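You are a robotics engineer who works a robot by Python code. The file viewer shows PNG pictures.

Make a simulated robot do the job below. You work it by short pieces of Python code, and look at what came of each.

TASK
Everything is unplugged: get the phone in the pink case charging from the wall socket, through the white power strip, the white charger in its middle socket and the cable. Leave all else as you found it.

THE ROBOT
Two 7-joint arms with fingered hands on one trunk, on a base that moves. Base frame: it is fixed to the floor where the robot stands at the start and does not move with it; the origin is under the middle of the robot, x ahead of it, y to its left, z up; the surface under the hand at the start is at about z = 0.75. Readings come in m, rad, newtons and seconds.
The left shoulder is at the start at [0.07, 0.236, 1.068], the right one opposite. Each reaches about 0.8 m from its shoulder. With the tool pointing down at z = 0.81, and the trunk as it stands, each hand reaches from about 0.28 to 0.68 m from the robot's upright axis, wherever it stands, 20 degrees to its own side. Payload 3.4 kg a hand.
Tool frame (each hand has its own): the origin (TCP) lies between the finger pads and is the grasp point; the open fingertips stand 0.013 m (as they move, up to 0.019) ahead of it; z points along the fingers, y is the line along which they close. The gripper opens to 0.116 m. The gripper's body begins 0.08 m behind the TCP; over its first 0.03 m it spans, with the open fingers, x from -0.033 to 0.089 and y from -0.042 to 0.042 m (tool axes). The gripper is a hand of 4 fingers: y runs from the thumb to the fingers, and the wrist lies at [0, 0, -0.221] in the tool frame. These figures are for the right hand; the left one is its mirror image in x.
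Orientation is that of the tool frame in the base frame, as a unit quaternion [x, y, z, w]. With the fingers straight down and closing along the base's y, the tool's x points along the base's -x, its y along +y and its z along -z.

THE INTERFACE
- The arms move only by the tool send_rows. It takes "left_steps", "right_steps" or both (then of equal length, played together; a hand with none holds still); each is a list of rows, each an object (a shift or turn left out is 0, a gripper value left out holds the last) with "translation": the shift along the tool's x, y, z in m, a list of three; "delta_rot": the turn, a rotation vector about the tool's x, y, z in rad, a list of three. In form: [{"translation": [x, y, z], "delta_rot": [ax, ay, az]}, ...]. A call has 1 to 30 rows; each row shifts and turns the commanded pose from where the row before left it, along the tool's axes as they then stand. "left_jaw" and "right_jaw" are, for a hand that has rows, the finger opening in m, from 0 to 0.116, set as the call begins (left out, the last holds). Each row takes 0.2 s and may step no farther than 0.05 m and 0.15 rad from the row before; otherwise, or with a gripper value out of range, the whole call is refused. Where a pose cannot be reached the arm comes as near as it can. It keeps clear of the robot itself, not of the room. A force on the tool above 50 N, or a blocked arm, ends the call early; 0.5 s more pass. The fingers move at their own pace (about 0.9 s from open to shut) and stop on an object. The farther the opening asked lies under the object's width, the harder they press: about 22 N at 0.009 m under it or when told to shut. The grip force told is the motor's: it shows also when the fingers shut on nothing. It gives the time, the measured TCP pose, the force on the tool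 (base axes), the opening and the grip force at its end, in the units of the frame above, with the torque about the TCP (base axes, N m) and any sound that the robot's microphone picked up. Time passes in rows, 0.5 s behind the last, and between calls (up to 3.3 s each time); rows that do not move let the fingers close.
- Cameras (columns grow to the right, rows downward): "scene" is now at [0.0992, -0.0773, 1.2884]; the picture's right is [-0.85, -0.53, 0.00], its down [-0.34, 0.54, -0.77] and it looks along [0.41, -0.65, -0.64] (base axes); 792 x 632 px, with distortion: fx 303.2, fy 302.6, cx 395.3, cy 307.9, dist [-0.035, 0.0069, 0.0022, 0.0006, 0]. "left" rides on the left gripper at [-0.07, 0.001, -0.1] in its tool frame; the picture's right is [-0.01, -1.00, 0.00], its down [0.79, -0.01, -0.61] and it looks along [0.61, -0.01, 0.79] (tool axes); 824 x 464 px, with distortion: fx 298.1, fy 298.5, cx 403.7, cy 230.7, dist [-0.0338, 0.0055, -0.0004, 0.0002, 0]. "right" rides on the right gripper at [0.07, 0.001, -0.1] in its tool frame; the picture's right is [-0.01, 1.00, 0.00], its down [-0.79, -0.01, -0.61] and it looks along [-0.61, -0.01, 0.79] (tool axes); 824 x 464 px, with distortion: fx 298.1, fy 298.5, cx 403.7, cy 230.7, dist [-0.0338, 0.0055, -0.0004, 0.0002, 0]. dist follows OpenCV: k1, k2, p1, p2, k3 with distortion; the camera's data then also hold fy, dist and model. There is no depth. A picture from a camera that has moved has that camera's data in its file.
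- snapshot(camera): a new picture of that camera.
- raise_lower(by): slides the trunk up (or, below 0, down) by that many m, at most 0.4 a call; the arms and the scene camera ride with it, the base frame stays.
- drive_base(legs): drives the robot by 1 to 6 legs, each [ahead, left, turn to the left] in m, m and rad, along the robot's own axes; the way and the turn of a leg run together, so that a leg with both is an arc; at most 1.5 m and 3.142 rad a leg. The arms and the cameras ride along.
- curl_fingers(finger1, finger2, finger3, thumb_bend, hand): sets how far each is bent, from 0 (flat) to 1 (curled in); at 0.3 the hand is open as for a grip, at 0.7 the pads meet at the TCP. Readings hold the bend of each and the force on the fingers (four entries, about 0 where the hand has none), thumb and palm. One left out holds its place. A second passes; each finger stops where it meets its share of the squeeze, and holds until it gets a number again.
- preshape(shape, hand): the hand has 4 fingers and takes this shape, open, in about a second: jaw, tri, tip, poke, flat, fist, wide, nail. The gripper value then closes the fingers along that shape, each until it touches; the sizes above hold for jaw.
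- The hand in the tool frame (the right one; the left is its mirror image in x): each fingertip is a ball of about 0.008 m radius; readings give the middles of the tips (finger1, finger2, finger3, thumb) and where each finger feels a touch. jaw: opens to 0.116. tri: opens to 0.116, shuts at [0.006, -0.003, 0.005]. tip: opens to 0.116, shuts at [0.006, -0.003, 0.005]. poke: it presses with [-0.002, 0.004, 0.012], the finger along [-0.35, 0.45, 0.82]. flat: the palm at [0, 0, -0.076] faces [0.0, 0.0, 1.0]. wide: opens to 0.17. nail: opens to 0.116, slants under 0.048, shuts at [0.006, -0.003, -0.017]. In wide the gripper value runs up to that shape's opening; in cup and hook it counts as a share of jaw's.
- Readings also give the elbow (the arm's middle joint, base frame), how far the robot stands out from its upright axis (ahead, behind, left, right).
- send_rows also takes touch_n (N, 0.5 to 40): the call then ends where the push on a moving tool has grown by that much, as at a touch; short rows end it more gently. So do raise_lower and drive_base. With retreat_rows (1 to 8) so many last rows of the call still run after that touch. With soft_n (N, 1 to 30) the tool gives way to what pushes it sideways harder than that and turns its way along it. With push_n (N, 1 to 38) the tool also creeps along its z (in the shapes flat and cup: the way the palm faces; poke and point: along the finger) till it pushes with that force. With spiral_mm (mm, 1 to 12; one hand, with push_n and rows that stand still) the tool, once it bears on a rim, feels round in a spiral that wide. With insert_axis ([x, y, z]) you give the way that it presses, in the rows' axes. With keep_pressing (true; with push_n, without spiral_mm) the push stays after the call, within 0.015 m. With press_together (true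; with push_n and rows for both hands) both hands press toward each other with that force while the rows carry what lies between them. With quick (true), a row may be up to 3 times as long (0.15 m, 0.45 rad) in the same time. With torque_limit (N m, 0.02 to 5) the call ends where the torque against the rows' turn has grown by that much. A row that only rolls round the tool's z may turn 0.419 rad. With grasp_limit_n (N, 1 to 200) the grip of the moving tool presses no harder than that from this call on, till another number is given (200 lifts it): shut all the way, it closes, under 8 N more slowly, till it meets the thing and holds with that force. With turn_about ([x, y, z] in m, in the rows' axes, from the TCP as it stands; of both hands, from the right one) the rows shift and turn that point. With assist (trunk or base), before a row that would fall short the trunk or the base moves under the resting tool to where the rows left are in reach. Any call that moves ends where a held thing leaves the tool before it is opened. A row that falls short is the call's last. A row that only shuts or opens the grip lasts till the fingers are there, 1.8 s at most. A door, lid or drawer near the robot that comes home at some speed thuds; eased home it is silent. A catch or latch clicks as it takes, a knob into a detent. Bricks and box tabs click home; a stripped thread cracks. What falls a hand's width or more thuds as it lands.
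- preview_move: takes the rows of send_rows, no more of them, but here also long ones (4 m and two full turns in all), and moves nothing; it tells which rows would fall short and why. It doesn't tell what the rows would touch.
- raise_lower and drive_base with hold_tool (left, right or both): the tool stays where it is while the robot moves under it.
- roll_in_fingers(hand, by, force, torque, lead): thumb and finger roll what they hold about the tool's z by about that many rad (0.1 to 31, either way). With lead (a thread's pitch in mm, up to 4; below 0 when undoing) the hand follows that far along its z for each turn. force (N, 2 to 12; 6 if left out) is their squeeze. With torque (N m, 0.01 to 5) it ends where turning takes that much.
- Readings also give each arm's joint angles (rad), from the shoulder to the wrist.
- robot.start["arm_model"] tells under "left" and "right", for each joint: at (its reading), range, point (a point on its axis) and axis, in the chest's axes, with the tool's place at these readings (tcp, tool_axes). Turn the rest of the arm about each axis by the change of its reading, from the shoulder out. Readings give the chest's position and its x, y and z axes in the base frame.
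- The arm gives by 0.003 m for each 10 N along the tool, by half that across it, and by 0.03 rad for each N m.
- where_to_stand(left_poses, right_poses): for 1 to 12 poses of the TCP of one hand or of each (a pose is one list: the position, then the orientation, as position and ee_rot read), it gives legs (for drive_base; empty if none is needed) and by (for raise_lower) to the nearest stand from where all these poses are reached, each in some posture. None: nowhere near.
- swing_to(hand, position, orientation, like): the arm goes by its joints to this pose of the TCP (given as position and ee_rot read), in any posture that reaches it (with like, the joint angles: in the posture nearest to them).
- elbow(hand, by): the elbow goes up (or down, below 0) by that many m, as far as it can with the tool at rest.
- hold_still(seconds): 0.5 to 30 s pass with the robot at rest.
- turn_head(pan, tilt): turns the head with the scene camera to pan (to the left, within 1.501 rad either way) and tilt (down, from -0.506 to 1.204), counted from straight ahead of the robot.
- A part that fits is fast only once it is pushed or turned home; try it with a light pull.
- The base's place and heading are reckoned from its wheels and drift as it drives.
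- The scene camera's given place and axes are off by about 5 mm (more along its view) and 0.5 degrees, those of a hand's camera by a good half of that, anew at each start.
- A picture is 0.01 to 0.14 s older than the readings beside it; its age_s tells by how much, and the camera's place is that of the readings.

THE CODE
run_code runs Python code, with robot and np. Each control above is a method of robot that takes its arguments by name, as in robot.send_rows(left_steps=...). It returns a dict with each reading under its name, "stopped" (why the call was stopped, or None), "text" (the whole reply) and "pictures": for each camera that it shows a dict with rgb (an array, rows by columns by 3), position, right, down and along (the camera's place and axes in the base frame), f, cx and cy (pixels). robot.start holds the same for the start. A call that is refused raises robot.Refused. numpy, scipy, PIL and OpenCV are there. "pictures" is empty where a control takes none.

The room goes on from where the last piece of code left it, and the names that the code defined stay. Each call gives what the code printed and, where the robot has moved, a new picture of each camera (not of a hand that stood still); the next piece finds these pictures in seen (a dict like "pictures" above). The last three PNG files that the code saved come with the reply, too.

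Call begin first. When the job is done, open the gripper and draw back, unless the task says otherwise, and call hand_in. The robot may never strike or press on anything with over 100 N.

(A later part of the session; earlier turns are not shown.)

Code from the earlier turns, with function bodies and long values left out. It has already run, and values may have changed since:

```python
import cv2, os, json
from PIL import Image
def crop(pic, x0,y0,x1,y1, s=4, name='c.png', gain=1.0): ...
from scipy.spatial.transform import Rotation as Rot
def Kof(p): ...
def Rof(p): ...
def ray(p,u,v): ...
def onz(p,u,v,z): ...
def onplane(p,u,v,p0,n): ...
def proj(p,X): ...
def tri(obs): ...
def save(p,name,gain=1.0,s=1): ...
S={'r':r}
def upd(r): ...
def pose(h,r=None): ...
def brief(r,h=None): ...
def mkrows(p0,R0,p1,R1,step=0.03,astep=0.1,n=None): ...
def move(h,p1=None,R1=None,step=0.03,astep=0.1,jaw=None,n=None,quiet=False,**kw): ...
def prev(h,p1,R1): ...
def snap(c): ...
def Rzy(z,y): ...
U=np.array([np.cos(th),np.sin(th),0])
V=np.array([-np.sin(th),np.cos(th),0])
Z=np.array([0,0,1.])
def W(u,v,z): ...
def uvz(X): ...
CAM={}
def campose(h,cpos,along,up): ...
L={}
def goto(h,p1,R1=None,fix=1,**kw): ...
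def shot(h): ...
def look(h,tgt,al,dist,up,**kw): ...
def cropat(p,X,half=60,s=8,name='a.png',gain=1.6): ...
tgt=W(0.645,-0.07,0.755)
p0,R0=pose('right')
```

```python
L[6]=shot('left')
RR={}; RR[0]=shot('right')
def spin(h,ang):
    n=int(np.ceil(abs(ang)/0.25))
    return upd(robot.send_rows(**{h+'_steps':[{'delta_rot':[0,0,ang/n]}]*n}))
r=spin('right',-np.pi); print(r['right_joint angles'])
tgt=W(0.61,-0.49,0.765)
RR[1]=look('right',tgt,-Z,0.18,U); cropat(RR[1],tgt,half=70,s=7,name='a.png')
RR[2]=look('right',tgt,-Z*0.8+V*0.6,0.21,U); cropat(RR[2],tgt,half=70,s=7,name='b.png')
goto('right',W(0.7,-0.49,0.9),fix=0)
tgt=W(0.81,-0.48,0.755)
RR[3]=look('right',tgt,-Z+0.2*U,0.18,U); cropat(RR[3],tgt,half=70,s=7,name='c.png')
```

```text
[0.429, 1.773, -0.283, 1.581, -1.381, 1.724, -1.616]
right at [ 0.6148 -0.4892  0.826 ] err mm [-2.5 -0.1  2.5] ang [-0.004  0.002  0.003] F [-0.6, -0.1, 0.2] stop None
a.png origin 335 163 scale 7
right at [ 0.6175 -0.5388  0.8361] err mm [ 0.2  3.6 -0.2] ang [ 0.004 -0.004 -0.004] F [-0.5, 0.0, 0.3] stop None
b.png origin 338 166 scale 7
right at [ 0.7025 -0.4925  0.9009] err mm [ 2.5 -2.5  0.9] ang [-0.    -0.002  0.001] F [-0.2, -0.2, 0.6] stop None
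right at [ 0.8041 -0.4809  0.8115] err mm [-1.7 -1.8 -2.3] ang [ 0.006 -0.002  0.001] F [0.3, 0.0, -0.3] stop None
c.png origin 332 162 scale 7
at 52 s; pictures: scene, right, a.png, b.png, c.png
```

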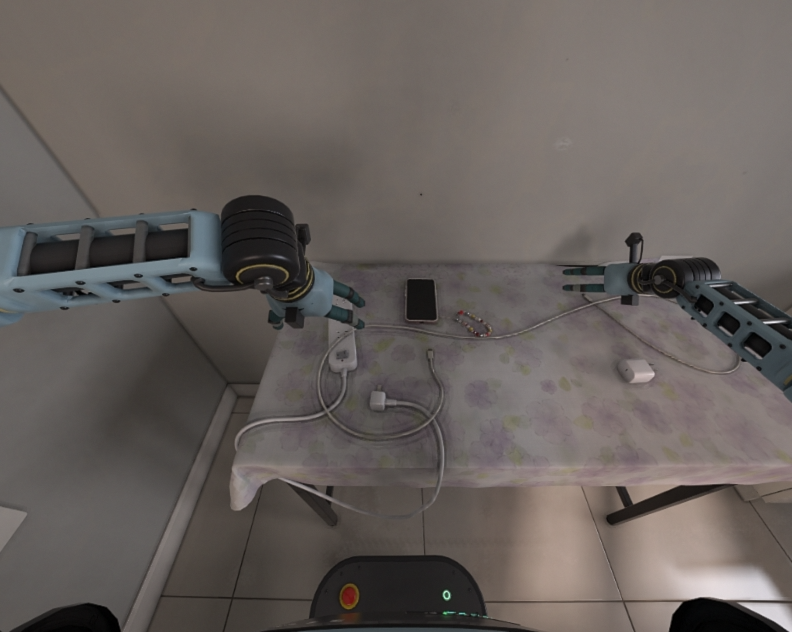

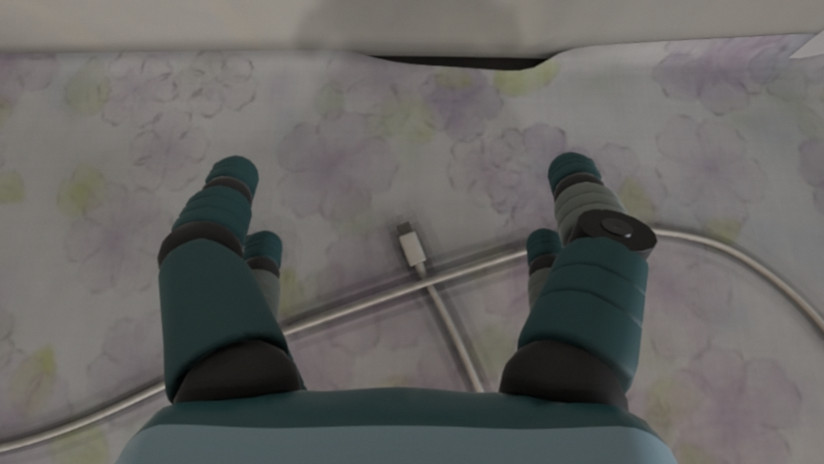

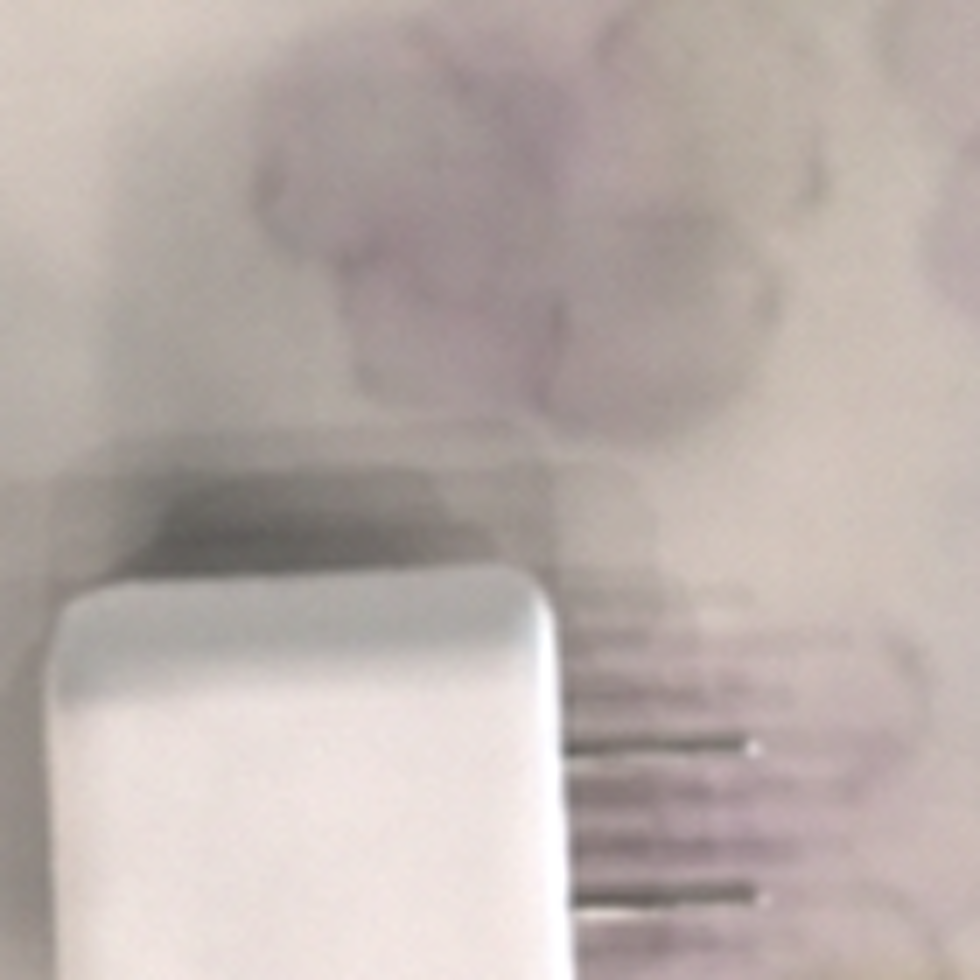

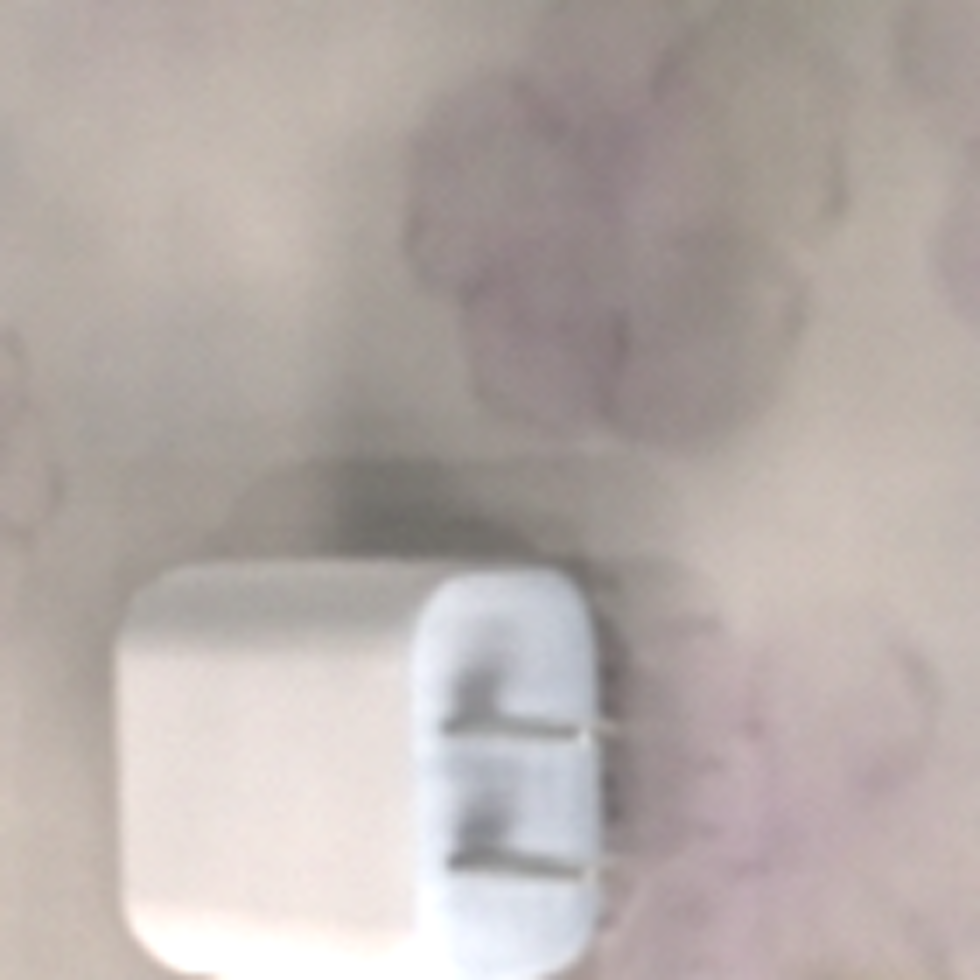

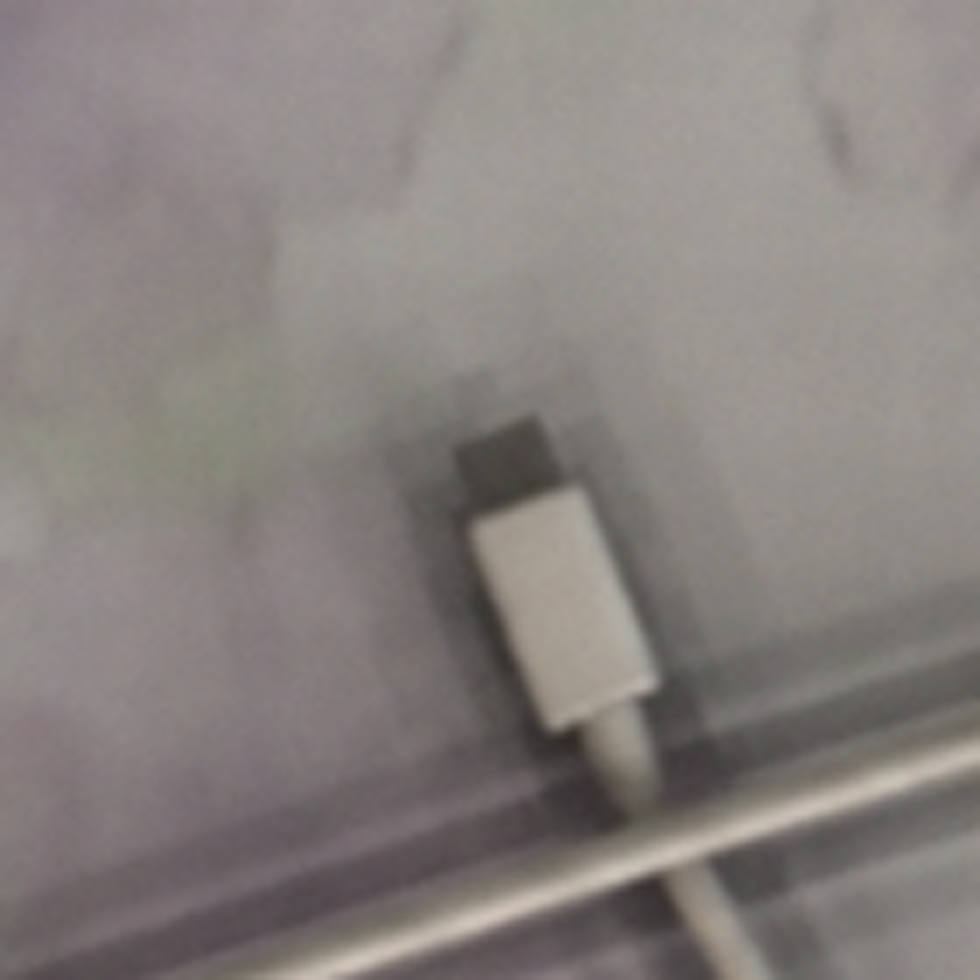

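```python
goto('right',W(0.55,-0.30,0.92),fix=0)
RR[4]=shot('right')
def jaw(h,g,n=1,**kw):
    return upd(robot.send_rows(**{h+'_steps':[{}]*n,h+'_jaw':g},**kw))
ims=[]
for sh in ['tri','tip','nail']:
    r=upd(robot.preshape(shape=sh,hand='right'))
    print(sh,'open',r['right_fingertips'],r['right_finger_gap'])
    row=[]
    for g in [0.04,0.025,0.01]:
        r=jaw('right',g)
        print('  ',g,r['right_finger_gap'],r['right_fingertips'],r['right_bend'])
        row.append(snap('right')['rgb'][100:464,180:640])
    ims.append(np.hstack(row))
Image.fromarray(np.clip(np.vstack(ims)*1.5,0,255).astype(np.uint8)).save('a.png')
```

```text
right at [ 0.5838 -0.3186  0.9051] err mm [ 33.8 -18.6 -14.9] ang [-0.002  0.001 -0.001] F [0.4, -0.1, -0.3] stop None
tri open [[0.0194, 0.0657, 0.0046], [-0.0192, 0.066, 0.0043], [-0.0192, -0.0663, 0.0053], [0.0191, -0.066, 0.0053]] 0.1161
   0.04 0.0398 [[0.0193, 0.0282, 0.0047], [-0.0193, 0.0283, 0.0043], [-0.0185, -0.0283, 0.0048], [0.0183, -0.0279, 0.0047]] [0.57, 0.57, 0.56, 0.56]
   0.025 0.0235 [[0.019, 0.0193, 0.0046], [-0.0192, 0.0185, 0.0048], [-0.0194, -0.0188, 0.0049], [0.0186, -0.0206, 0.0051]] [0.62, 0.62, 0.62, 0.61]
   0.01 0.0106 [[0.0193, 0.0125, 0.0038], [-0.019, 0.0124, 0.0037], [-0.0196, -0.0123, 0.0038], [0.0185, -0.0125, 0.0037]] [0.68, 0.68, 0.67, 0.66]
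tip open [[0.0186, 0.0635, 0.0046], [-0.0188, 0.064, 0.0053], [-0.0194, -0.0639, 0.005], [0.0184, -0.0651, 0.0049]] 0.114
   0.04 0.0397 [[0.0195, 0.027, 0.0047], [-0.0191, 0.0268, 0.0049], [-0.0192, -0.0274, 0.0052], [0.019, -0.0284, 0.0045]] [0.57, 0.57, 0.56, 0.56]
   0.025 0.0239 [[0.0189, 0.0179, 0.0036], [-0.0192, 0.0176, 0.0041], [-0.0183, -0.0177, 0.0036], [0.0188, -0.018, 0.0037]] [0.64, 0.64, 0.63, 0.62]
   0.01 0.0105 [[0.0192, 0.0124, 0.0034], [-0.0186, 0.0123, 0.0041], [-0.0189, -0.0119, 0.0043], [0.0195, -0.0125, 0.0039]] [0.67, 0.67, 0.67, 0.66]
nail open [[0.0196, 0.0637, 0.0057], [-0.0199, 0.0635, 0.0054], [-0.0192, -0.0641, 0.0056], [0.0191, -0.0647, 0.0046]] 0.1142
   0.04 0.04 [[0.0186, 0.0249, -0.0151], [-0.0187, 0.0262, -0.0148], [-0.0189, -0.026, -0.0158], [0.019, -0.025, -0.0161]] [0.61, 0.61, 0.61, 0.48]
   0.025 0.025 [[0.0186, 0.0209, -0.0186], [-0.0188, 0.0206, -0.0172], [-0.0191, -0.0212, -0.0169], [0.0189, -0.0205, -0.0166]] [0.66, 0.66, 0.65, 0.48]
   0.01 0.0098 [[0.019, 0.0124, -0.0173], [-0.0193, 0.0129, -0.0173], [-0.0188, -0.0135, -0.0171], [0.0189, -0.0127, -0.0172]] [0.72, 0.72, 0.72, 0.48]
at 71 s; pictures: scene, right, a.png
```

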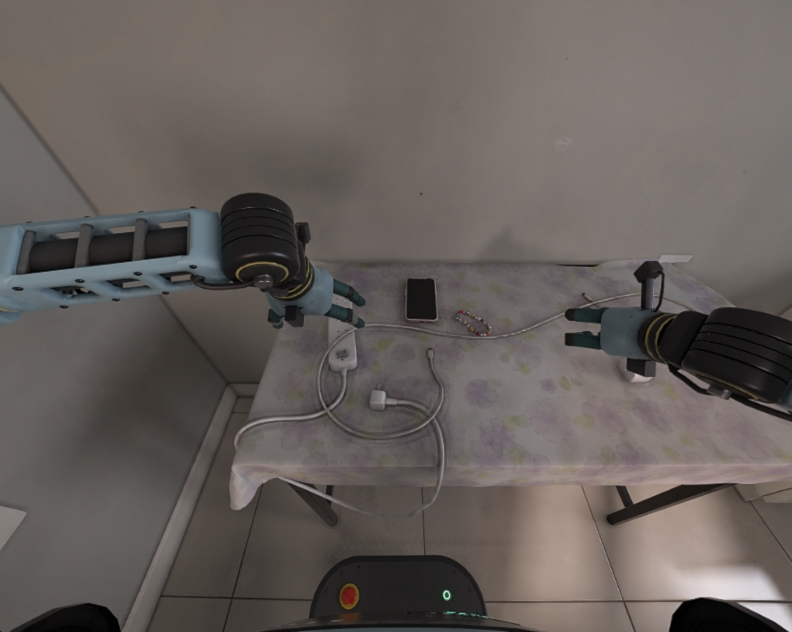

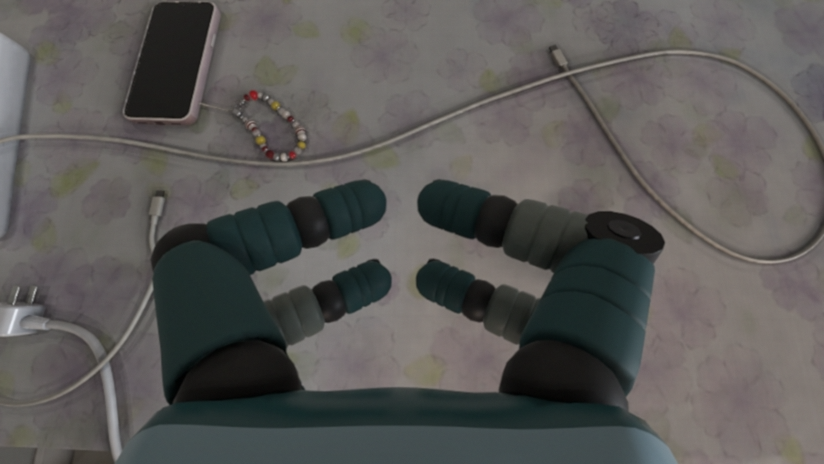

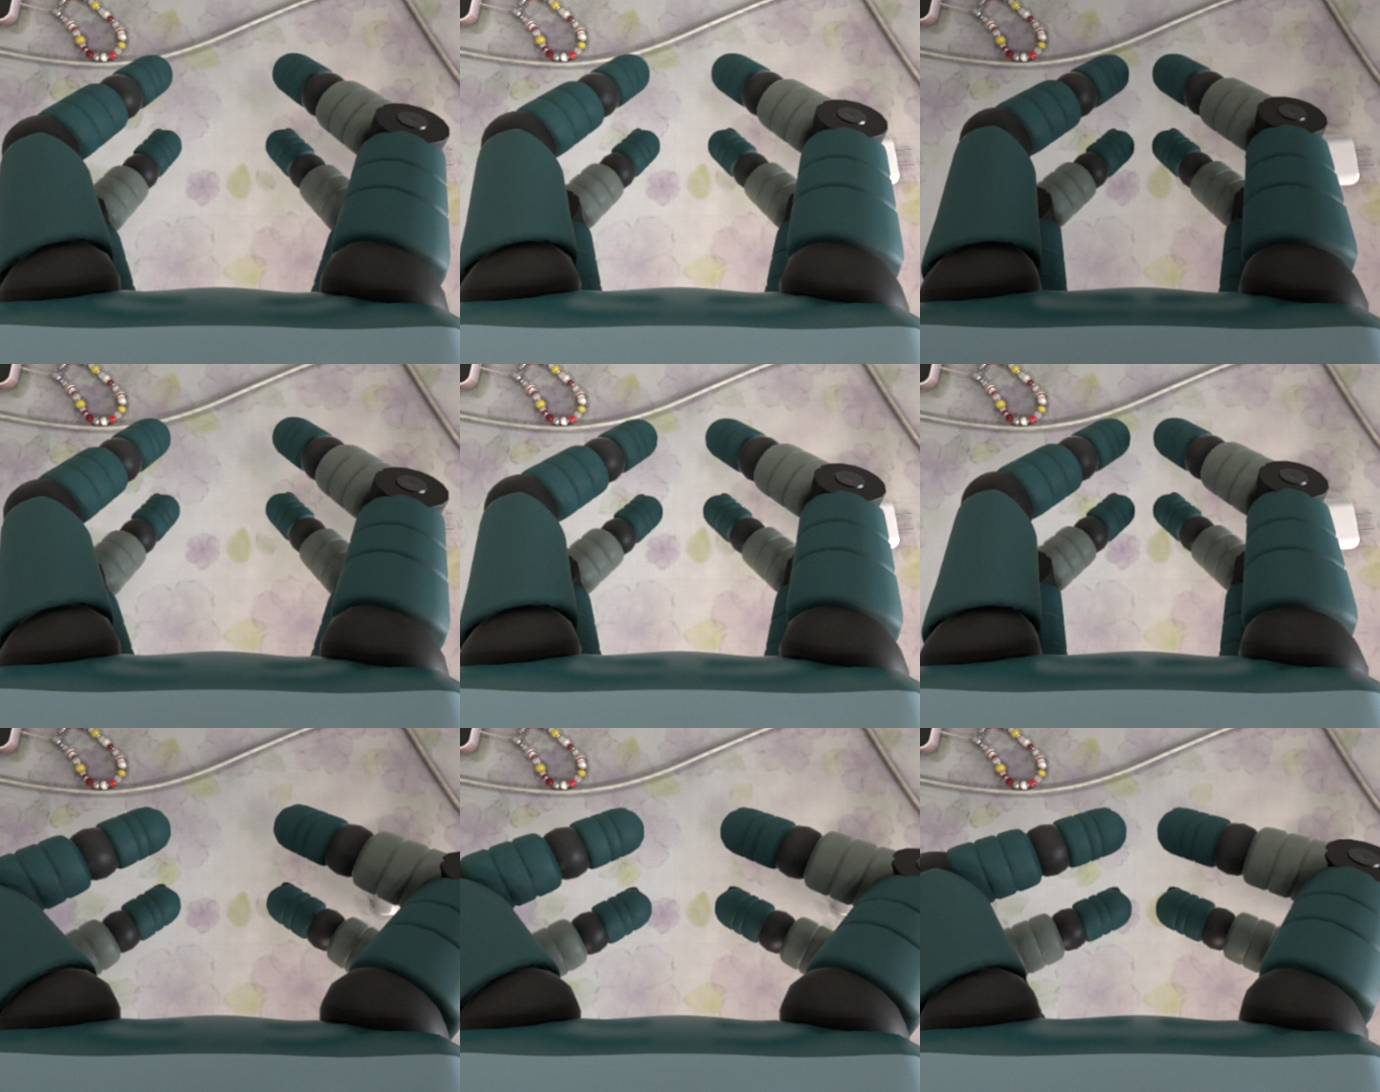

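```python
import time
r=upd(robot.preshape(shape='jaw',hand='right')); print(r['right_joint angles'],r['right_elbow'])
RES=0.0005
def ortho(p,u0,u1,v0,v1,z=0.75,res=RES,img=None):
    us=np.arange(u1,u0,-res); vs=np.arange(v1,v0,-res)
    uu,vv=np.meshgrid(us,vs,indexing='ij')
    X=uu[...,None]*U+vv[...,None]*V+z*Z
    c=(X.reshape(-1,3)-p['position'])@Rof(p)
    x=c[:,0]/np.maximum(c[:,2],1e-3);y=c[:,1]/np.maximum(c[:,2],1e-3);r2=x*x+y*y
    k1,k2,p1,p2,k3=p['dist']; f=1+k1*r2+k2*r2*r2
    mx=(x*f+2*p1*x*y+p2*(r2+2*x*x))*p['f']+p['cx']; my=(y*f+p1*(r2+2*y*y)+2*p2*x*y)*p['fy']+p['cy']
    bad=(c[:,2]<0.01)|(r2>4); mx[bad]=-10
    im=p['rgb'] if img is None else img
    return cv2.remap(im,mx.reshape(uu.shape).astype(np.float32),my.reshape(uu.shape).astype(np.float32),cv2.INTER_CUBIC)
o=[ortho(L[i],0.42,0.92,-0.2,0.28,res=0.001) for i in range(1,7)]
Image.fromarray(np.clip(np.vstack([np.hstack(o[:3]),np.hstack(o[3:])])*1.5,0,255).astype(np.uint8)).save('a.png')
for i in range(1,7):
    pt,Rt=L[i]['tool']; print(Rt.inv().apply(L[i]['position']-pt),(CAM['left'][1].inv()*Rt.inv()*Rot.from_matrix(Rof(L[i]))).as_rotvec())
```

```text
[0.991, 1.763, -1.079, 2.513, -2.307, 0.901, -0.496] [0.0407, -0.5396, 1.0938]
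[-0.0681 -0.0017 -0.1005] [-0.0012  0.0013 -0.0003]
[-0.0681 -0.0017 -0.101 ] [ 0.0008  0.0023 -0.0015]
[-0.0693  0.0002 -0.0986] [-0.0011  0.0001  0.0009]
[-0.0686  0.0006 -0.1013] [-0.002   0.0024 -0.0005]
[-0.0685 -0.0003 -0.0994] [-0.003   0.0007  0.0014]
[-0.0687  0.0002 -0.1001] [-0.0008  0.0035  0.0015]
at 72 s; pictures: scene, right, a.png
```

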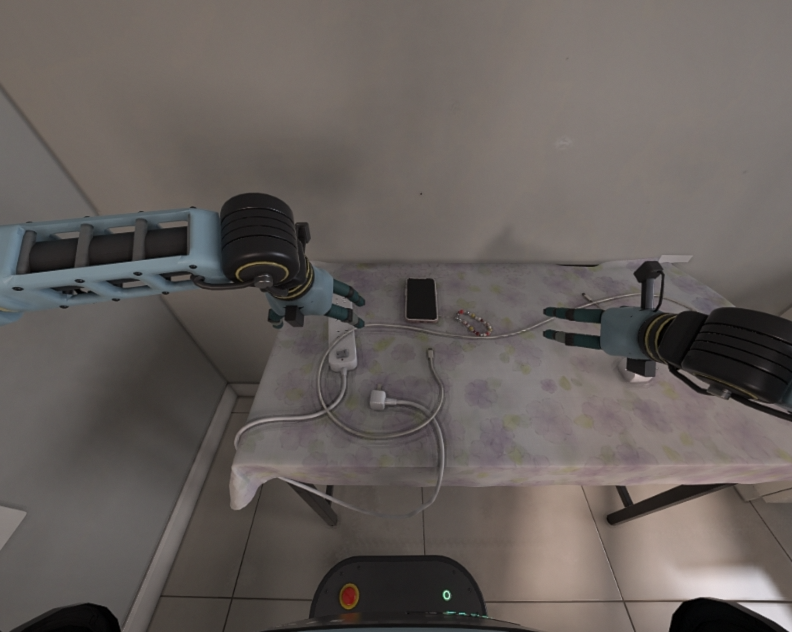

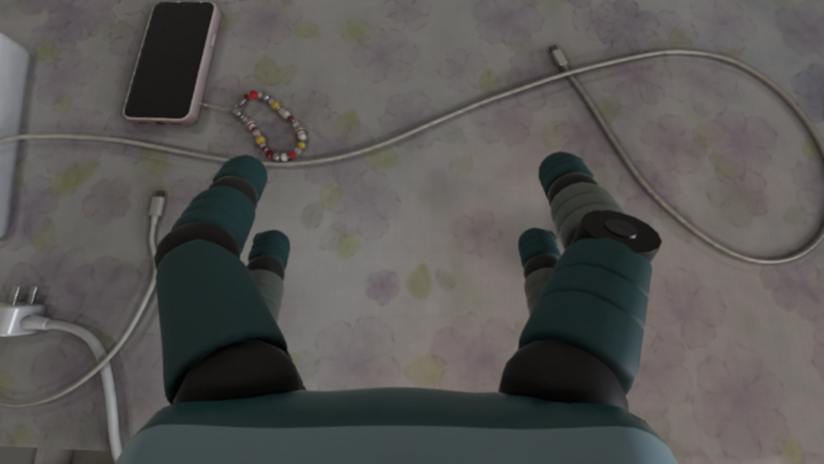

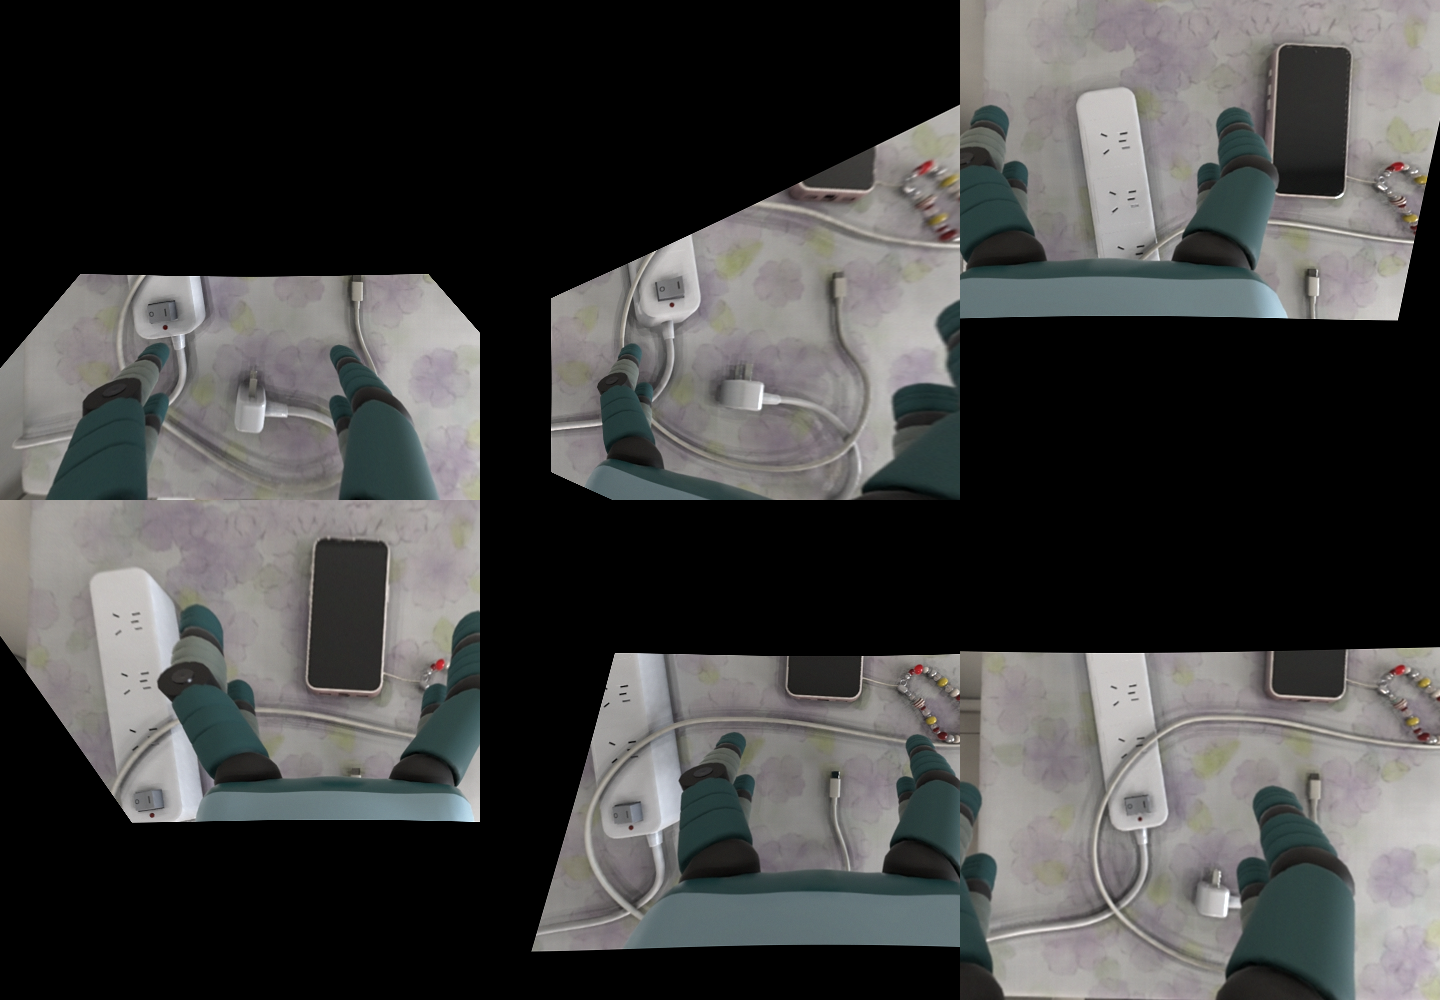

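```python
def reach(h,p1,R1,verbose=True):
    p0,R0=pose(h)
    r=robot.preview_move(**{h+'_steps':mkrows(p0,R0,p1,R1,n=12)})
    ok='every row is in reach' in r['text']
    if not ok and verbose: print('UNREACH',r['text'].split('\n')[0][:420])
    return ok
def go(h,p1,R1=None,fix=0,**kw):
    if R1 is None: R1=pose(h)[1]
    if not reach(h,p1,R1): raise RuntimeError('unreachable')
    return goto(h,p1,R1,fix=fix,**kw)
def Rcam(h,z,camside):
    # tool orientation with fingers along z and the camera on the side 'camside'
    z=np.array(z,float);z/=np.linalg.norm(z);c=np.array(camside,float);c-=z*c.dot(z);c/=np.linalg.norm(c)
    x=c if h=='right' else -c
    return Rot.from_matrix(np.array([x,np.cross(z,x),z]).T)
def hd(deg): a=np.radians(deg); return U*np.cos(a)+V*np.sin(a)
r=jaw('right',0.116)
go('left',W(0.55,0.25,0.93))
CR=[]
for (u,v,z,cs,tilt) in [(0.62,-0.33,0.86,0,20),(0.60,-0.30,0.83,0,0),(0.58,-0.30,0.86,45,15),(0.58,-0.28,0.83,90,25),(0.56,-0.28,0.88,90,0),(0.54,-0.30,0.84,135,10),(0.52,-0.32,0.85,180,0),(0.55,-0.30,0.82,180,20),(0.55,-0.36,0.84,225,10)]:
    c=hd(cs); t=np.radians(tilt); zz=-Z*np.cos(t)+c*np.sin(t)
    try:
        go('right',W(u,v,z),Rcam('right',zz,c)); upd(robot.hold_still(seconds=0.5)); CR.append(shot('right'))
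    except RuntimeError: pass
print(len(CR),S['r']['right_joint angles'])
```

```text
left at [0.5517 0.2517 0.9292] err mm [ 1.7  1.7 -0.8] ang [ 0.002 -0.     0.001] F [0.0, 0.5, 0.5] stop None
right at [ 0.6214 -0.3315  0.86  ] err mm [ 1.4 -1.5  0. ] ang [-0.002  0.002 -0.001] F [-0.7, 0.2, 0.1] stop None
right at [ 0.5972 -0.3014  0.8305] err mm [-2.8 -1.4  0.5] ang [-0.    -0.002  0.005] F [-0.7, -0.4, 0.9] stop None
right at [ 0.5807 -0.3006  0.8595] err mm [ 0.7 -0.6 -0.5] ang [-0.     0.004 -0.   ] F [0.5, -0.5, 0.3] stop None
right at [ 0.5813 -0.28    0.8299] err mm [ 1.3 -0.  -0.1] ang [ 0.002 -0.001 -0.003] F [0.8, -0.4, -0.4] stop None
right at [ 0.5605 -0.2792  0.881 ] err mm [0.5 0.8 1. ] ang [-0.    -0.003  0.   ] F [0.3, -0.6, 0.1] stop None
UNREACH right hand would fall short: row 10, 11, 12 (row 10: joint 7 at its end (1 is at the shoulder); short by 0.004 m and 0.07 rad; another posture of the arm reaches the last pose; with assist the robot looks for a place from which the rows are in reach)
UNREACH right hand would fall short: row 6, 7, 8, 9, 10, 11, 12 (row 6: joint 7 at its end (1 is at the shoulder); short by 0.006 m and 0.122 rad; another posture of the arm reaches the last pose; with assist the robot looks for a place from which the rows are in reach)
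UNREACH right hand would fall short: row 5, 6, 7, 8, 9, 10, 11, 12 (row 5: joint 7 at its end (1 is at the shoulder); short by 0.003 m and 0.052 rad; another posture of the arm reaches the last pose; with assist the robot looks for a place from which the rows are in reach)
UNREACH right hand would fall short: row 4, 5, 6, 7, 8, 9, 10, 11, 12 (row 4: joint 7 at its end (1 is at the shoulder); short by 0.008 m and 0.175 rad; another posture of the arm reaches the last pose; with assist the robot looks for a place from which the rows are in reach)
5 [1.203, 1.124, -1.047, 1.981, -1.644, 1.806, -2.337]
at 87 s; pictures: scene, right, left
```

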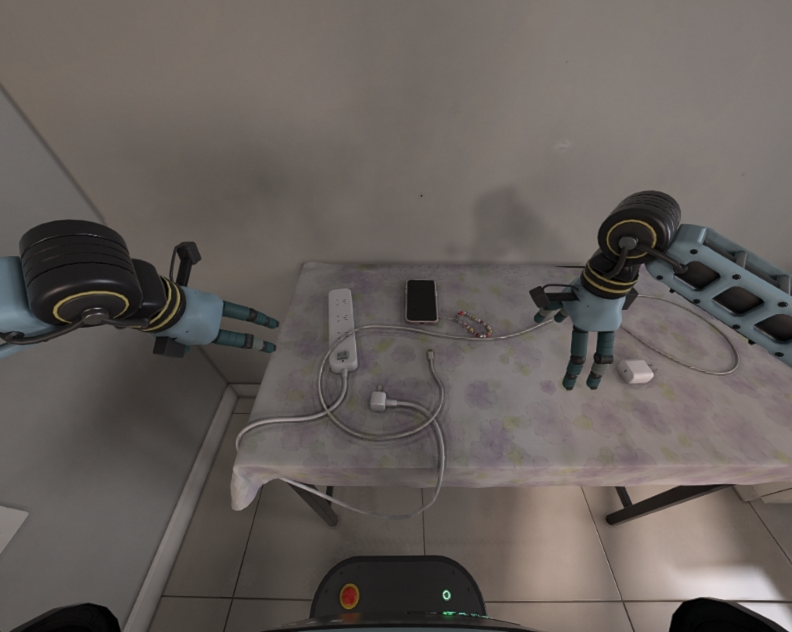

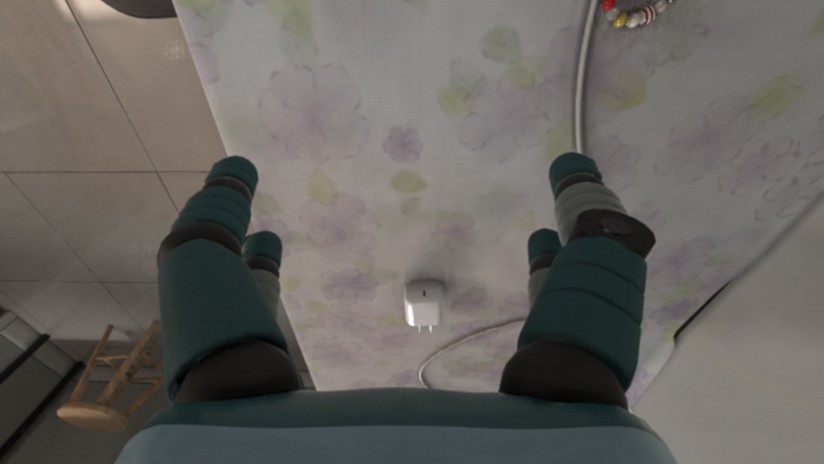

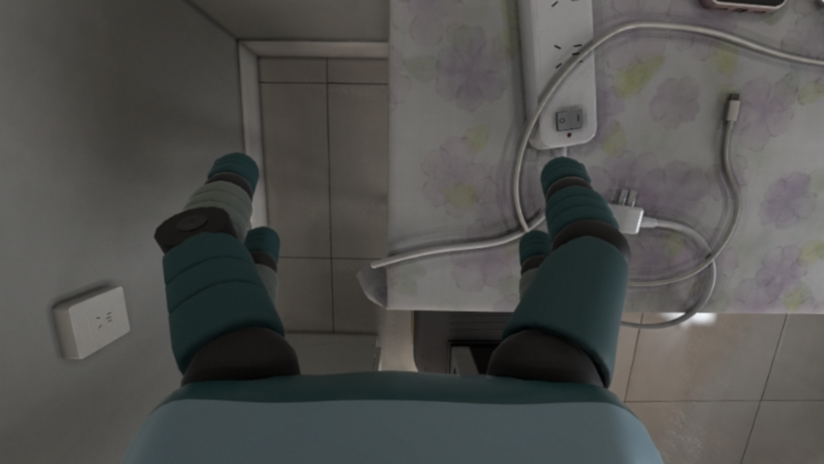

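```python
def calviews(h,lst,out):
    for (u,v,z,cs,tilt) in lst:
        c=hd(cs); t=np.radians(tilt); zz=-Z*np.cos(t)+c*np.sin(t)
        try:
            go(h,W(u,v,z),Rcam(h,zz,c)); upd(robot.hold_still(seconds=0.5)); out.append(shot(h))
        except RuntimeError: pass
calviews('right',[(0.62,-0.30,0.88,0,5),(0.60,-0.32,0.84,-45,10),(0.57,-0.33,0.83,-90,0),(0.57,-0.30,0.86,-90,25),(0.54,-0.30,0.84,-135,10),(0.52,-0.32,0.85,-178,0),(0.53,-0.20,0.82,-178,15)],CR)
go('right',W(0.5,-0.55,0.92),Rcam('right',-Z,hd(-100)))
CL=[]
calviews('left',[(0.60,-0.15,0.90,0,10),(0.62,-0.20,0.83,0,0),(0.58,-0.2,0.85,-45,10),(0.56,-0.2,0.83,-90,15),(0.58,-0.15,0.88,-45,25),(0.58,-0.18,0.86,45,10),(0.56,-0.15,0.83,90,0),(0.54,-0.15,0.85,135,5),(0.53,-0.17,0.83,175,0),(0.62,0.0,0.85,175,0)],CL)
print(len(CR),len(CL))
```

```text
right at [ 0.62   -0.3004  0.876 ] err mm [-0.  -0.4 -4. ] ang [-0.003 -0.     0.003] F [-0.1, 0.4, -0.8] stop None
right at [ 0.5998 -0.3198  0.8427] err mm [-0.2  0.2  2.7] ang [ 0.001 -0.004 -0.   ] F [0.5, 0.3, 0.1] stop None
right at [ 0.5683 -0.3305  0.8304] err mm [-1.7 -0.5  0.4] ang [0.001 0.006 0.002] F [-0.2, -0.1, -0.2] stop None
right at [ 0.5701 -0.2984  0.8588] err mm [ 0.1  1.6 -1.2] ang [-0.002  0.002  0.004] F [-0.2, 0.2, 0.6] stop None
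right at [ 0.5417 -0.3026  0.8401] err mm [ 1.7 -2.6  0.1] ang [ 0.004  0.    -0.008] F [-1.2, -0.1, 0.2] stop None
right at [ 0.5186 -0.3185  0.8509] err mm [-1.4  1.5  0.9] ang [-0.004  0.002  0.008] F [1.1, -0.4, -0.4] stop None
right at [ 0.5317 -0.2004  0.8198] err mm [ 1.7 -0.4 -0.2] ang [ 0.001 -0.006  0.002] F [0.0, 0.6, -1.2] stop None
right at [ 0.4978 -0.5493  0.92  ] err mm [-2.2  0.7  0. ] ang [-0.007 -0.004 -0.003] F [0.6, -0.4, -0.5] stop None
left at [ 0.5986 -0.1513  0.8992] err mm [-1.4 -1.3 -0.8] ang [-0.001 -0.003  0.   ] F [-1.0, 0.3, 0.1] stop None
UNREACH left hand would fall short: row 6, 7, 8, 9, 10, 11, 12 (row 6: joint 2 at its end (1 is at the shoulder); short by 0.006 m and 0.017 rad; no clear posture reaches the last pose from here; it does with the base 0.0 m ahead and -0.1 to the left; it does with the tool turned by [-0.506, 0.14, 0.0] rad about the base axes; with assist the robot looks for a place from which the rows are in reach)
left at [ 0.5785 -0.2009  0.8515] err mm [-1.5 -0.9  1.5] ang [ 0.01  -0.002  0.007] F [-0.1, 0.3, 0.7] stop None
left at [ 0.5603 -0.1998  0.8287] err mm [ 0.3  0.2 -1.3] ang [ 0.    -0.    -0.006] F [0.0, -0.3, -0.8] stop None
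left at [ 0.5789 -0.1483  0.883 ] err mm [-1.1  1.7  3. ] ang [-0.006 -0.     0.002] F [0.1, -0.2, -0.4] stop None
UNREACH left hand would fall short: row 11, 12 (row 11: joint 2 at its end (1 is at the shoulder); short by 0.003 m and 0.122 rad; no clear posture reaches the last pose from here; it does with the base 0.0 m ahead and -0.1 to the left; it does with the tool turned by [-0.227, -0.122, -0.052] rad about the base axes; with assist the robot looks for a place from which the rows are in reach)
left at [ 0.5615 -0.1514  0.8262] err mm [ 1.5 -1.4 -3.8] ang [0.    0.003 0.002] F [0.5, 0.8, 0.1] stop None
left at [ 0.5395 -0.1504  0.8512] err mm [-0.5 -0.4  1.2] ang [-0.006 -0.002 -0.005] F [-0.5, -0.3, 0.4] stop None
left at [ 0.531  -0.1692  0.8304] err mm [1.  0.8 0.4] ang [-0.002  0.002  0.001] F [-0.4, -0.6, -0.4] stop None
left at [ 0.6207 -0.0004  0.8519] err mm [ 0.7 -0.4  1.9] ang [ 0.001  0.004 -0.001] F [0.2, -0.2, -0.2] stop None
12 8
at 135 s; pictures: scene, right, left
```

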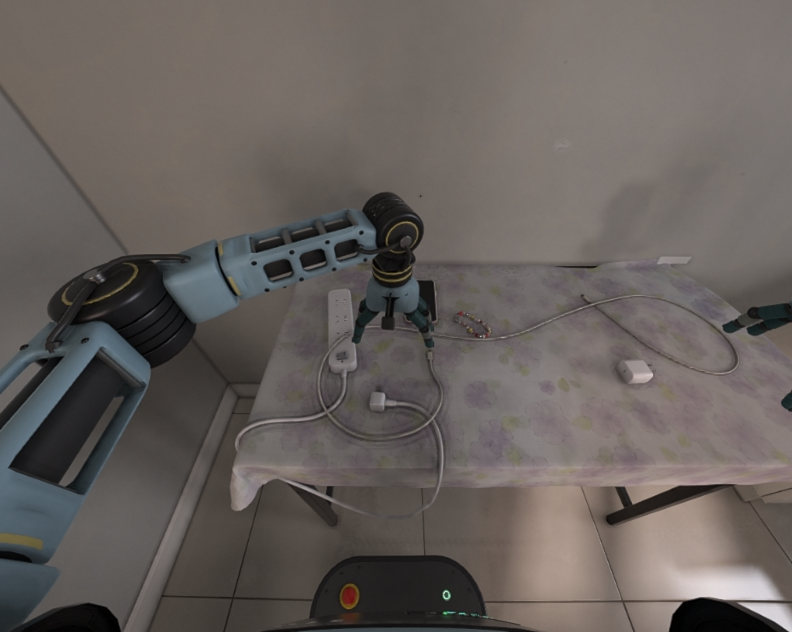

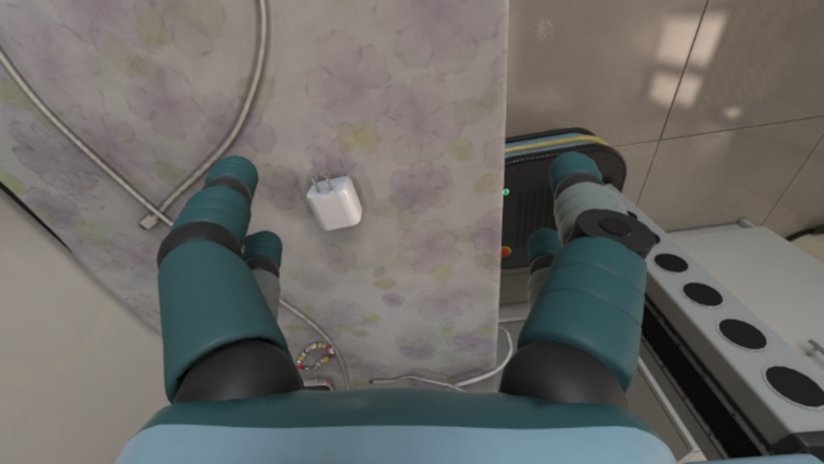

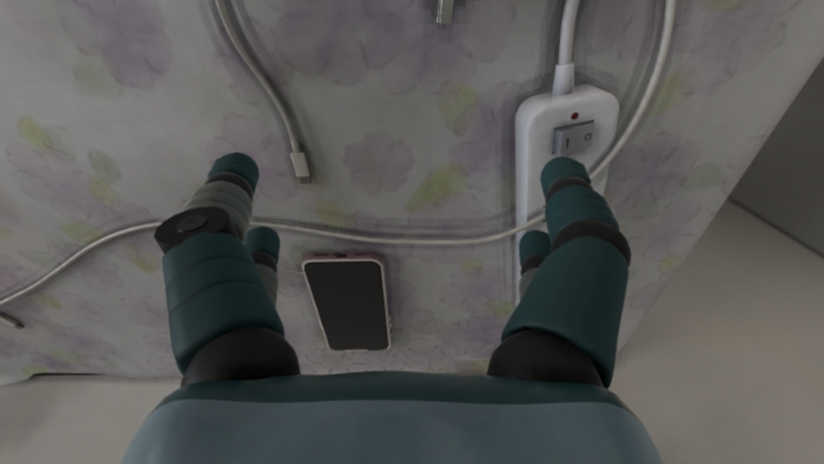

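```python
from scipy.optimize import least_squares
from scipy.sparse import lil_matrix
def handmask():
    m=np.ones((464,824),np.uint8)*255
    cv2.fillPoly(m,[np.array([(100,464),(165,385),(148,235),(205,145),(268,145),(292,235),(312,362),(478,362),(510,235),(535,145),(600,145),(665,225),(645,385),(700,464)])],0)
    return m
HM=handmask()
BOX=(0.43,0.93,-0.80,0.24); RS=0.001
def feat(p,z=0.75,mask=None):
    im=p['rgb'].astype(np.float32)+4
    im=cv2.GaussianBlur(im,(0,0),0.7)
    f=np.dstack([np.log(im[...,0]/im[...,1])*3,np.log(im[...,2]/im[...,1])*2,np.log(im.mean(2))])
    o=ortho(p,*BOX,z=z,res=RS,img=f); m=ortho(p,*BOX,z=z,res=RS,img=(HM if mask is None else mask))>250
    # far / oblique parts out
    us=np.arange(BOX[1],BOX[0],-RS); vs=np.arange(BOX[3],BOX[2],-RS); uu,vv=np.meshgrid(us,vs,indexing='ij')
    c=uvz(p['position']); d=np.sqrt((uu-c[0])**2+(vv-c[1])**2+(c[2]-z)**2)
    m&=(d*d/(c[2]-z)/p['f']<0.0022)
    w=m.astype(np.float32)
    def bl(s): return cv2.GaussianBlur(o*w[...,None],(0,0),s)/(cv2.GaussianBlur(w,(0,0),s)[...,None]+1e-3)
    b=bl(0.8); g=b-bl(7); g[...,2]=(b-bl(2.5))[...,2]*0.7
    return (g*w[...,None]).astype(np.float32),m
OBJ=[(0.58,0.87,0.04,0.2),(0.70,0.9,-0.13,-0.0),(0.66,0.77,-0.22,-0.1),(0.49,0.59,-0.04,0.08),(0.53,0.64,-0.55,-0.43)]
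def inobj(u,v): return any(a<u<b and c<v<d for a,b,c,d in OBJ)
def match(Fi,Fj,hw=16,sr=9,stride=22,thr=0.75):
    (gi,mi),(gj,mj)=Fi,Fj; out=[]
    both=cv2.erode((mi&mj).astype(np.uint8),np.ones((2*hw+7,2*hw+7),np.uint8))
    for y in range(hw+sr,gi.shape[0]-hw-sr,stride):
        for x in range(hw+sr,gi.shape[1]-hw-sr,stride):
            if not both[y,x]: continue
            u=BOX[1]-y*RS;v=BOX[3]-x*RS
            if inobj(u,v): continue
            T=gi[y-hw:y+hw+1,x-hw:x+hw+1]
            if T[...,:2].std()<0.018: continue
            c=cv2.matchTemplate(gj[y-hw-sr:y+hw+sr+1,x-hw-sr:x+hw+sr+1],T,cv2.TM_CCOEFF_NORMED)
            k=np.unravel_index(c.argmax(),c.shape)
            if c.max()<thr or min(k)==0 or max(k)==2*sr: continue
            a=c[k[0]-1:k[0]+2,k[1]-1:k[1]+2]
            g=np.array([a[2,1]-a[0,1],a[1,2]-a[1,0]])/2
            Hh=np.array([[a[2,1]-2*a[1,1]+a[0,1],(a[2,2]-a[2,0]-a[0,2]+a[0,0])/4],[0,a[1,2]-2*a[1,1]+a[1,0]]]);Hh[1,0]=Hh[0,1]
            if np.linalg.eigvalsh(Hh).max()>-0.02: continue
            d=np.array(k)-sr-np.linalg.solve(Hh,g)
            out.append((u,v,u-d[0]*RS,v-d[1]*RS))
    return np.array(out)
views=[(p,0) for p in [L[i] for i in range(1,7)]+CL]+[(p,1) for p in [RR[i] for i in range(0,5)]+CR]
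t0=time.time()
Fs=[feat(p) for p,_ in views]
M=[]
for i in range(len(views)):
    for j in range(i+1,len(views)):
        m=match(Fs[i],Fs[j])
        if len(m)>=3: M.append((i,j,m))
print(len(M),sum(len(m) for _,_,m in M),time.time()-t0)
for i,j,m in M[:12]: print(i,j,len(m),np.median(m[:,2:]-m[:,:2],0)*1000,np.std(m[:,2:]-m[:,:2],0)*1000)
```

```text
314 4439 12.587437868118286
0 1 8 [0.5988 0.3557] [0.2278 0.2338]
0 4 4 [3.995  1.1309] [0.3444 1.4511]
0 5 3 [1.2797 3.0289] [0.0857 0.4312]
0 6 10 [ 1.4737 -3.8048] [0.2508 1.6488]
0 7 4 [ 3.5322 -4.5752] [0.1744 0.1311]
0 8 4 [ 3.3204 -6.0233] [0.2495 0.1376]
0 9 4 [ 2.3977 -3.6045] [0.3268 1.6871]
0 10 4 [ 0.5852 -7.4751] [0.1275 0.0475]
0 11 5 [ 1.4966 -7.7368] [0.149  0.3303]
0 12 4 [ 2.3412 -7.4436] [0.2306 0.1856]
0 13 9 [ 5.4377 -3.0906] [0.7236 0.2871]
0 26 4 [ 3.0258 -3.9978] [0.4175 0.0651]
at 135 s; pictures: none, as the robot has not moved
```

```python
def corr(p,x):
    q=dict(p); R=Rof(p); q['position']=np.array(p['position'])+R@x[:3]; R2=R@Rot.from_rotvec(x[3:6]).as_matrix()
    q['right'],q['down'],q['along']=R2.T; return q
def normpts(p,X):
    c=(X-p['position'])@Rof(p); return c/c[:,2:3]
def solveBA(views,cur,M,zc,x0=None,sp=0.001,sa=0.002):
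    n=len(views); I=[];J=[];A=[];B=[]
    for i,j,m in M:
        A.append(normpts(cur[i],m[:,0:1]*U+m[:,1:2]*V+zc*Z));B.append(normpts(cur[j],m[:,2:3]*U+m[:,3:4]*V+zc*Z));I+=[i]*len(m);J+=[j]*len(m)
    A=np.vstack(A);B=np.vstack(B);I=np.array(I);J=np.array(J)
    P0=np.array([p['position'] for p,_ in views]);R0=np.array([Rof(p) for p,_ in views]);hs=np.array([h for _,h in views])
    def res(x):
        he=x[:12].reshape(2,6)[hs]+x[15:].reshape(n,6)
        P=P0+np.einsum('nij,nj->ni',R0,he[:,:3]); R=R0@Rot.from_rotvec(he[:,3:]).as_matrix()
        nn=Z-x[13]*U-x[14]*V; d0=nn@W(0.6,-0.2,0.75+x[12])
        da=np.einsum('nij,nj->ni',R[I],A); X=P[I]+da*((d0-P[I]@nn)/(da@nn))[:,None]
        db=np.einsum('nij,nj->ni',R[J],B); Y=P[J]+db*((d0-P[J]@nn)/(db@nn))[:,None]
        e=(X-Y)[:,:2]/0.0003
        e=e*np.sqrt(np.log1p((e**2).sum(1))/((e**2).sum(1)+1e-12))[:,None]
        return np.r_[e.ravel()*0.5,(x[15:].reshape(n,6)/([sp]*3+[sa]*3)).ravel(),(x[:12].reshape(2,6)/([0.004]*3+[0.006]*3)).ravel(),x[13:15]/0.005]
    s=least_squares(res,np.zeros(15+6*n) if x0 is None else x0,x_scale=0.001,max_nfev=40)
    cov=np.linalg.inv(s.jac.T@s.jac)
    print('med err mm',np.median(np.abs(s.fun[:2*len(I)]))*2*0.3)
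    return s.x,np.sqrt(np.diag(cov))
cur=[p for p,_ in views]; zc=0.75; x=None
for it in range(2):
    x,sd=solveBA(views,cur,M,zc,x)
    print('L',x[:6]*1000,'\nR',x[6:12]*1000,'\nplane',x[12:15]*1000,'\nsd',sd[:15]*1000)
    print('per view sd',x[15:].reshape(-1,6).std(0)*1000)
    cur=[corr(p,x[6*h:6*h+6]+x[15+6*k:21+6*k]) for k,(p,h) in enumerate(views)]; zc=0.75+x[12]
    if it==0:
        Fs=[feat(p,zc) for p in cur]; M=[]
        for i in range(len(views)):
            for j in range(i+1,len(views)):
                m=match(Fs[i],Fs[j],sr=4)
                if len(m)>=3: M.append((i,j,m))
print(np.round(x[15:].reshape(-1,6)*1000,1))
```

```text
med err mm 0.10302094312391427
L [ 2.0081  0.7768 -6.4238  1.8377 -0.6538 -6.7527] 
R [ 1.0418 -0.0417 -2.0877 -0.6673 -3.719  -1.0628] 
plane [ 1.3778 -0.3911 -0.6308] 
sd [0.3259 0.4049 0.6595 0.7883 0.8268 1.0811 0.2762 0.3524 0.6513 0.5926 0.6694 1.0382 0.6212 0.5333 0.5375]
per view sd [0.7162 0.6544 0.4244 0.7545 0.894  0.8664]
med err mm 0.08335970914507743
L [ 2.0916  0.8764 -6.5903  2.031  -0.8083 -6.9358] 
R [ 1.1072  0.016  -2.2549 -0.5263 -3.9434 -0.9969] 
plane [ 1.4324 -0.347  -0.4021] 
sd [0.3245 0.3888 0.6316 0.7814 0.8021 1.0384 0.276  0.3468 0.6275 0.6073 0.653  1.0111 0.6035 0.5348 0.5391]
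per view sd [0.7466 0.65   0.4475 0.6412 0.7754 0.8193]
[[-0.7 -0.1 -0.1 -0.3  0.4  0. ]
 [ 0.4 -0.4  0.1  0.3  0.1  0.1]
 [ 0.3  0.3 -0.4 -0.4  0.6  0.2]
 [-0.3 -0.8  0.4  0.4 -0.9 -0.9]
 [ 0.5 -0.2 -1.   0.7  0.9 -0.5]
 [ 0.6 -0.2  0.   0.5  0.2  0.4]
 [-0.1 -0.2  0.   0.6 -0.8  0.4]
 [-0.6  0.4  0.1 -0.9  0.3  0.7]
 [-1.4  0.8  0.1 -0.8 -0.1 -0.1]
 [-1.  -0.9  0.1  0.4 -1.4 -1.3]
 [ 0.8 -0.3  0.2  0.5  0.  -0.2]
 [ 1.1  0.5 -0.8 -0.3  0.2  0. ]
 [ 0.5  1.4  0.5 -0.8 -0.3  0.4]
 [ 0.1 -0.2  0.4  0.4  0.9 -0.1]
 [-0.4 -0.4  0.5 -0.6 -0.4 -1.2]
 [ 0.1 -0.   0.1 -0.3 -0.1  0.5]
 [ 0.2 -0.   0.3 -1.1  0.2 -0.1]
 [-1.8  0.7  0.1 -0.7 -1.7  0.2]
 [ 1.3  1.3 -0.5  1.3 -1.6  0. ]
 [-0.1  1.1  0.3 -0.9  1.5  0.1]
 [ 0.8 -1.1  0.5  0.4  1.   1.8]
 [-0.1  0.3  0.4  0.7  1.2  1.1]
 [-0.2 -0.4  0.8 -0.2 -0.9 -0.9]
 [-0.6 -0.3 -0.  -0.2 -0.6 -0.7]
 [ 0.2  0.9 -0.3 -1.1 -0.7  2.1]
 [ 0.   0.  -0.5  0.1  0.3  0.9]
 [-0.2 -0.7 -0.8  0.3  0.7 -0.5]
 [ 1.9  0.6  0.4  0.8  0.  -0.5]
 [-0.6 -0.6 -0.2  0.5  0.2 -0.7]
 [-0.2 -0.8 -0.7  0.9 -0.2 -0.5]
 [-0.3 -0.5 -0.5 -0.   0.6 -1.8]]
at 135 s; pictures: none, as the robot has not moved
```

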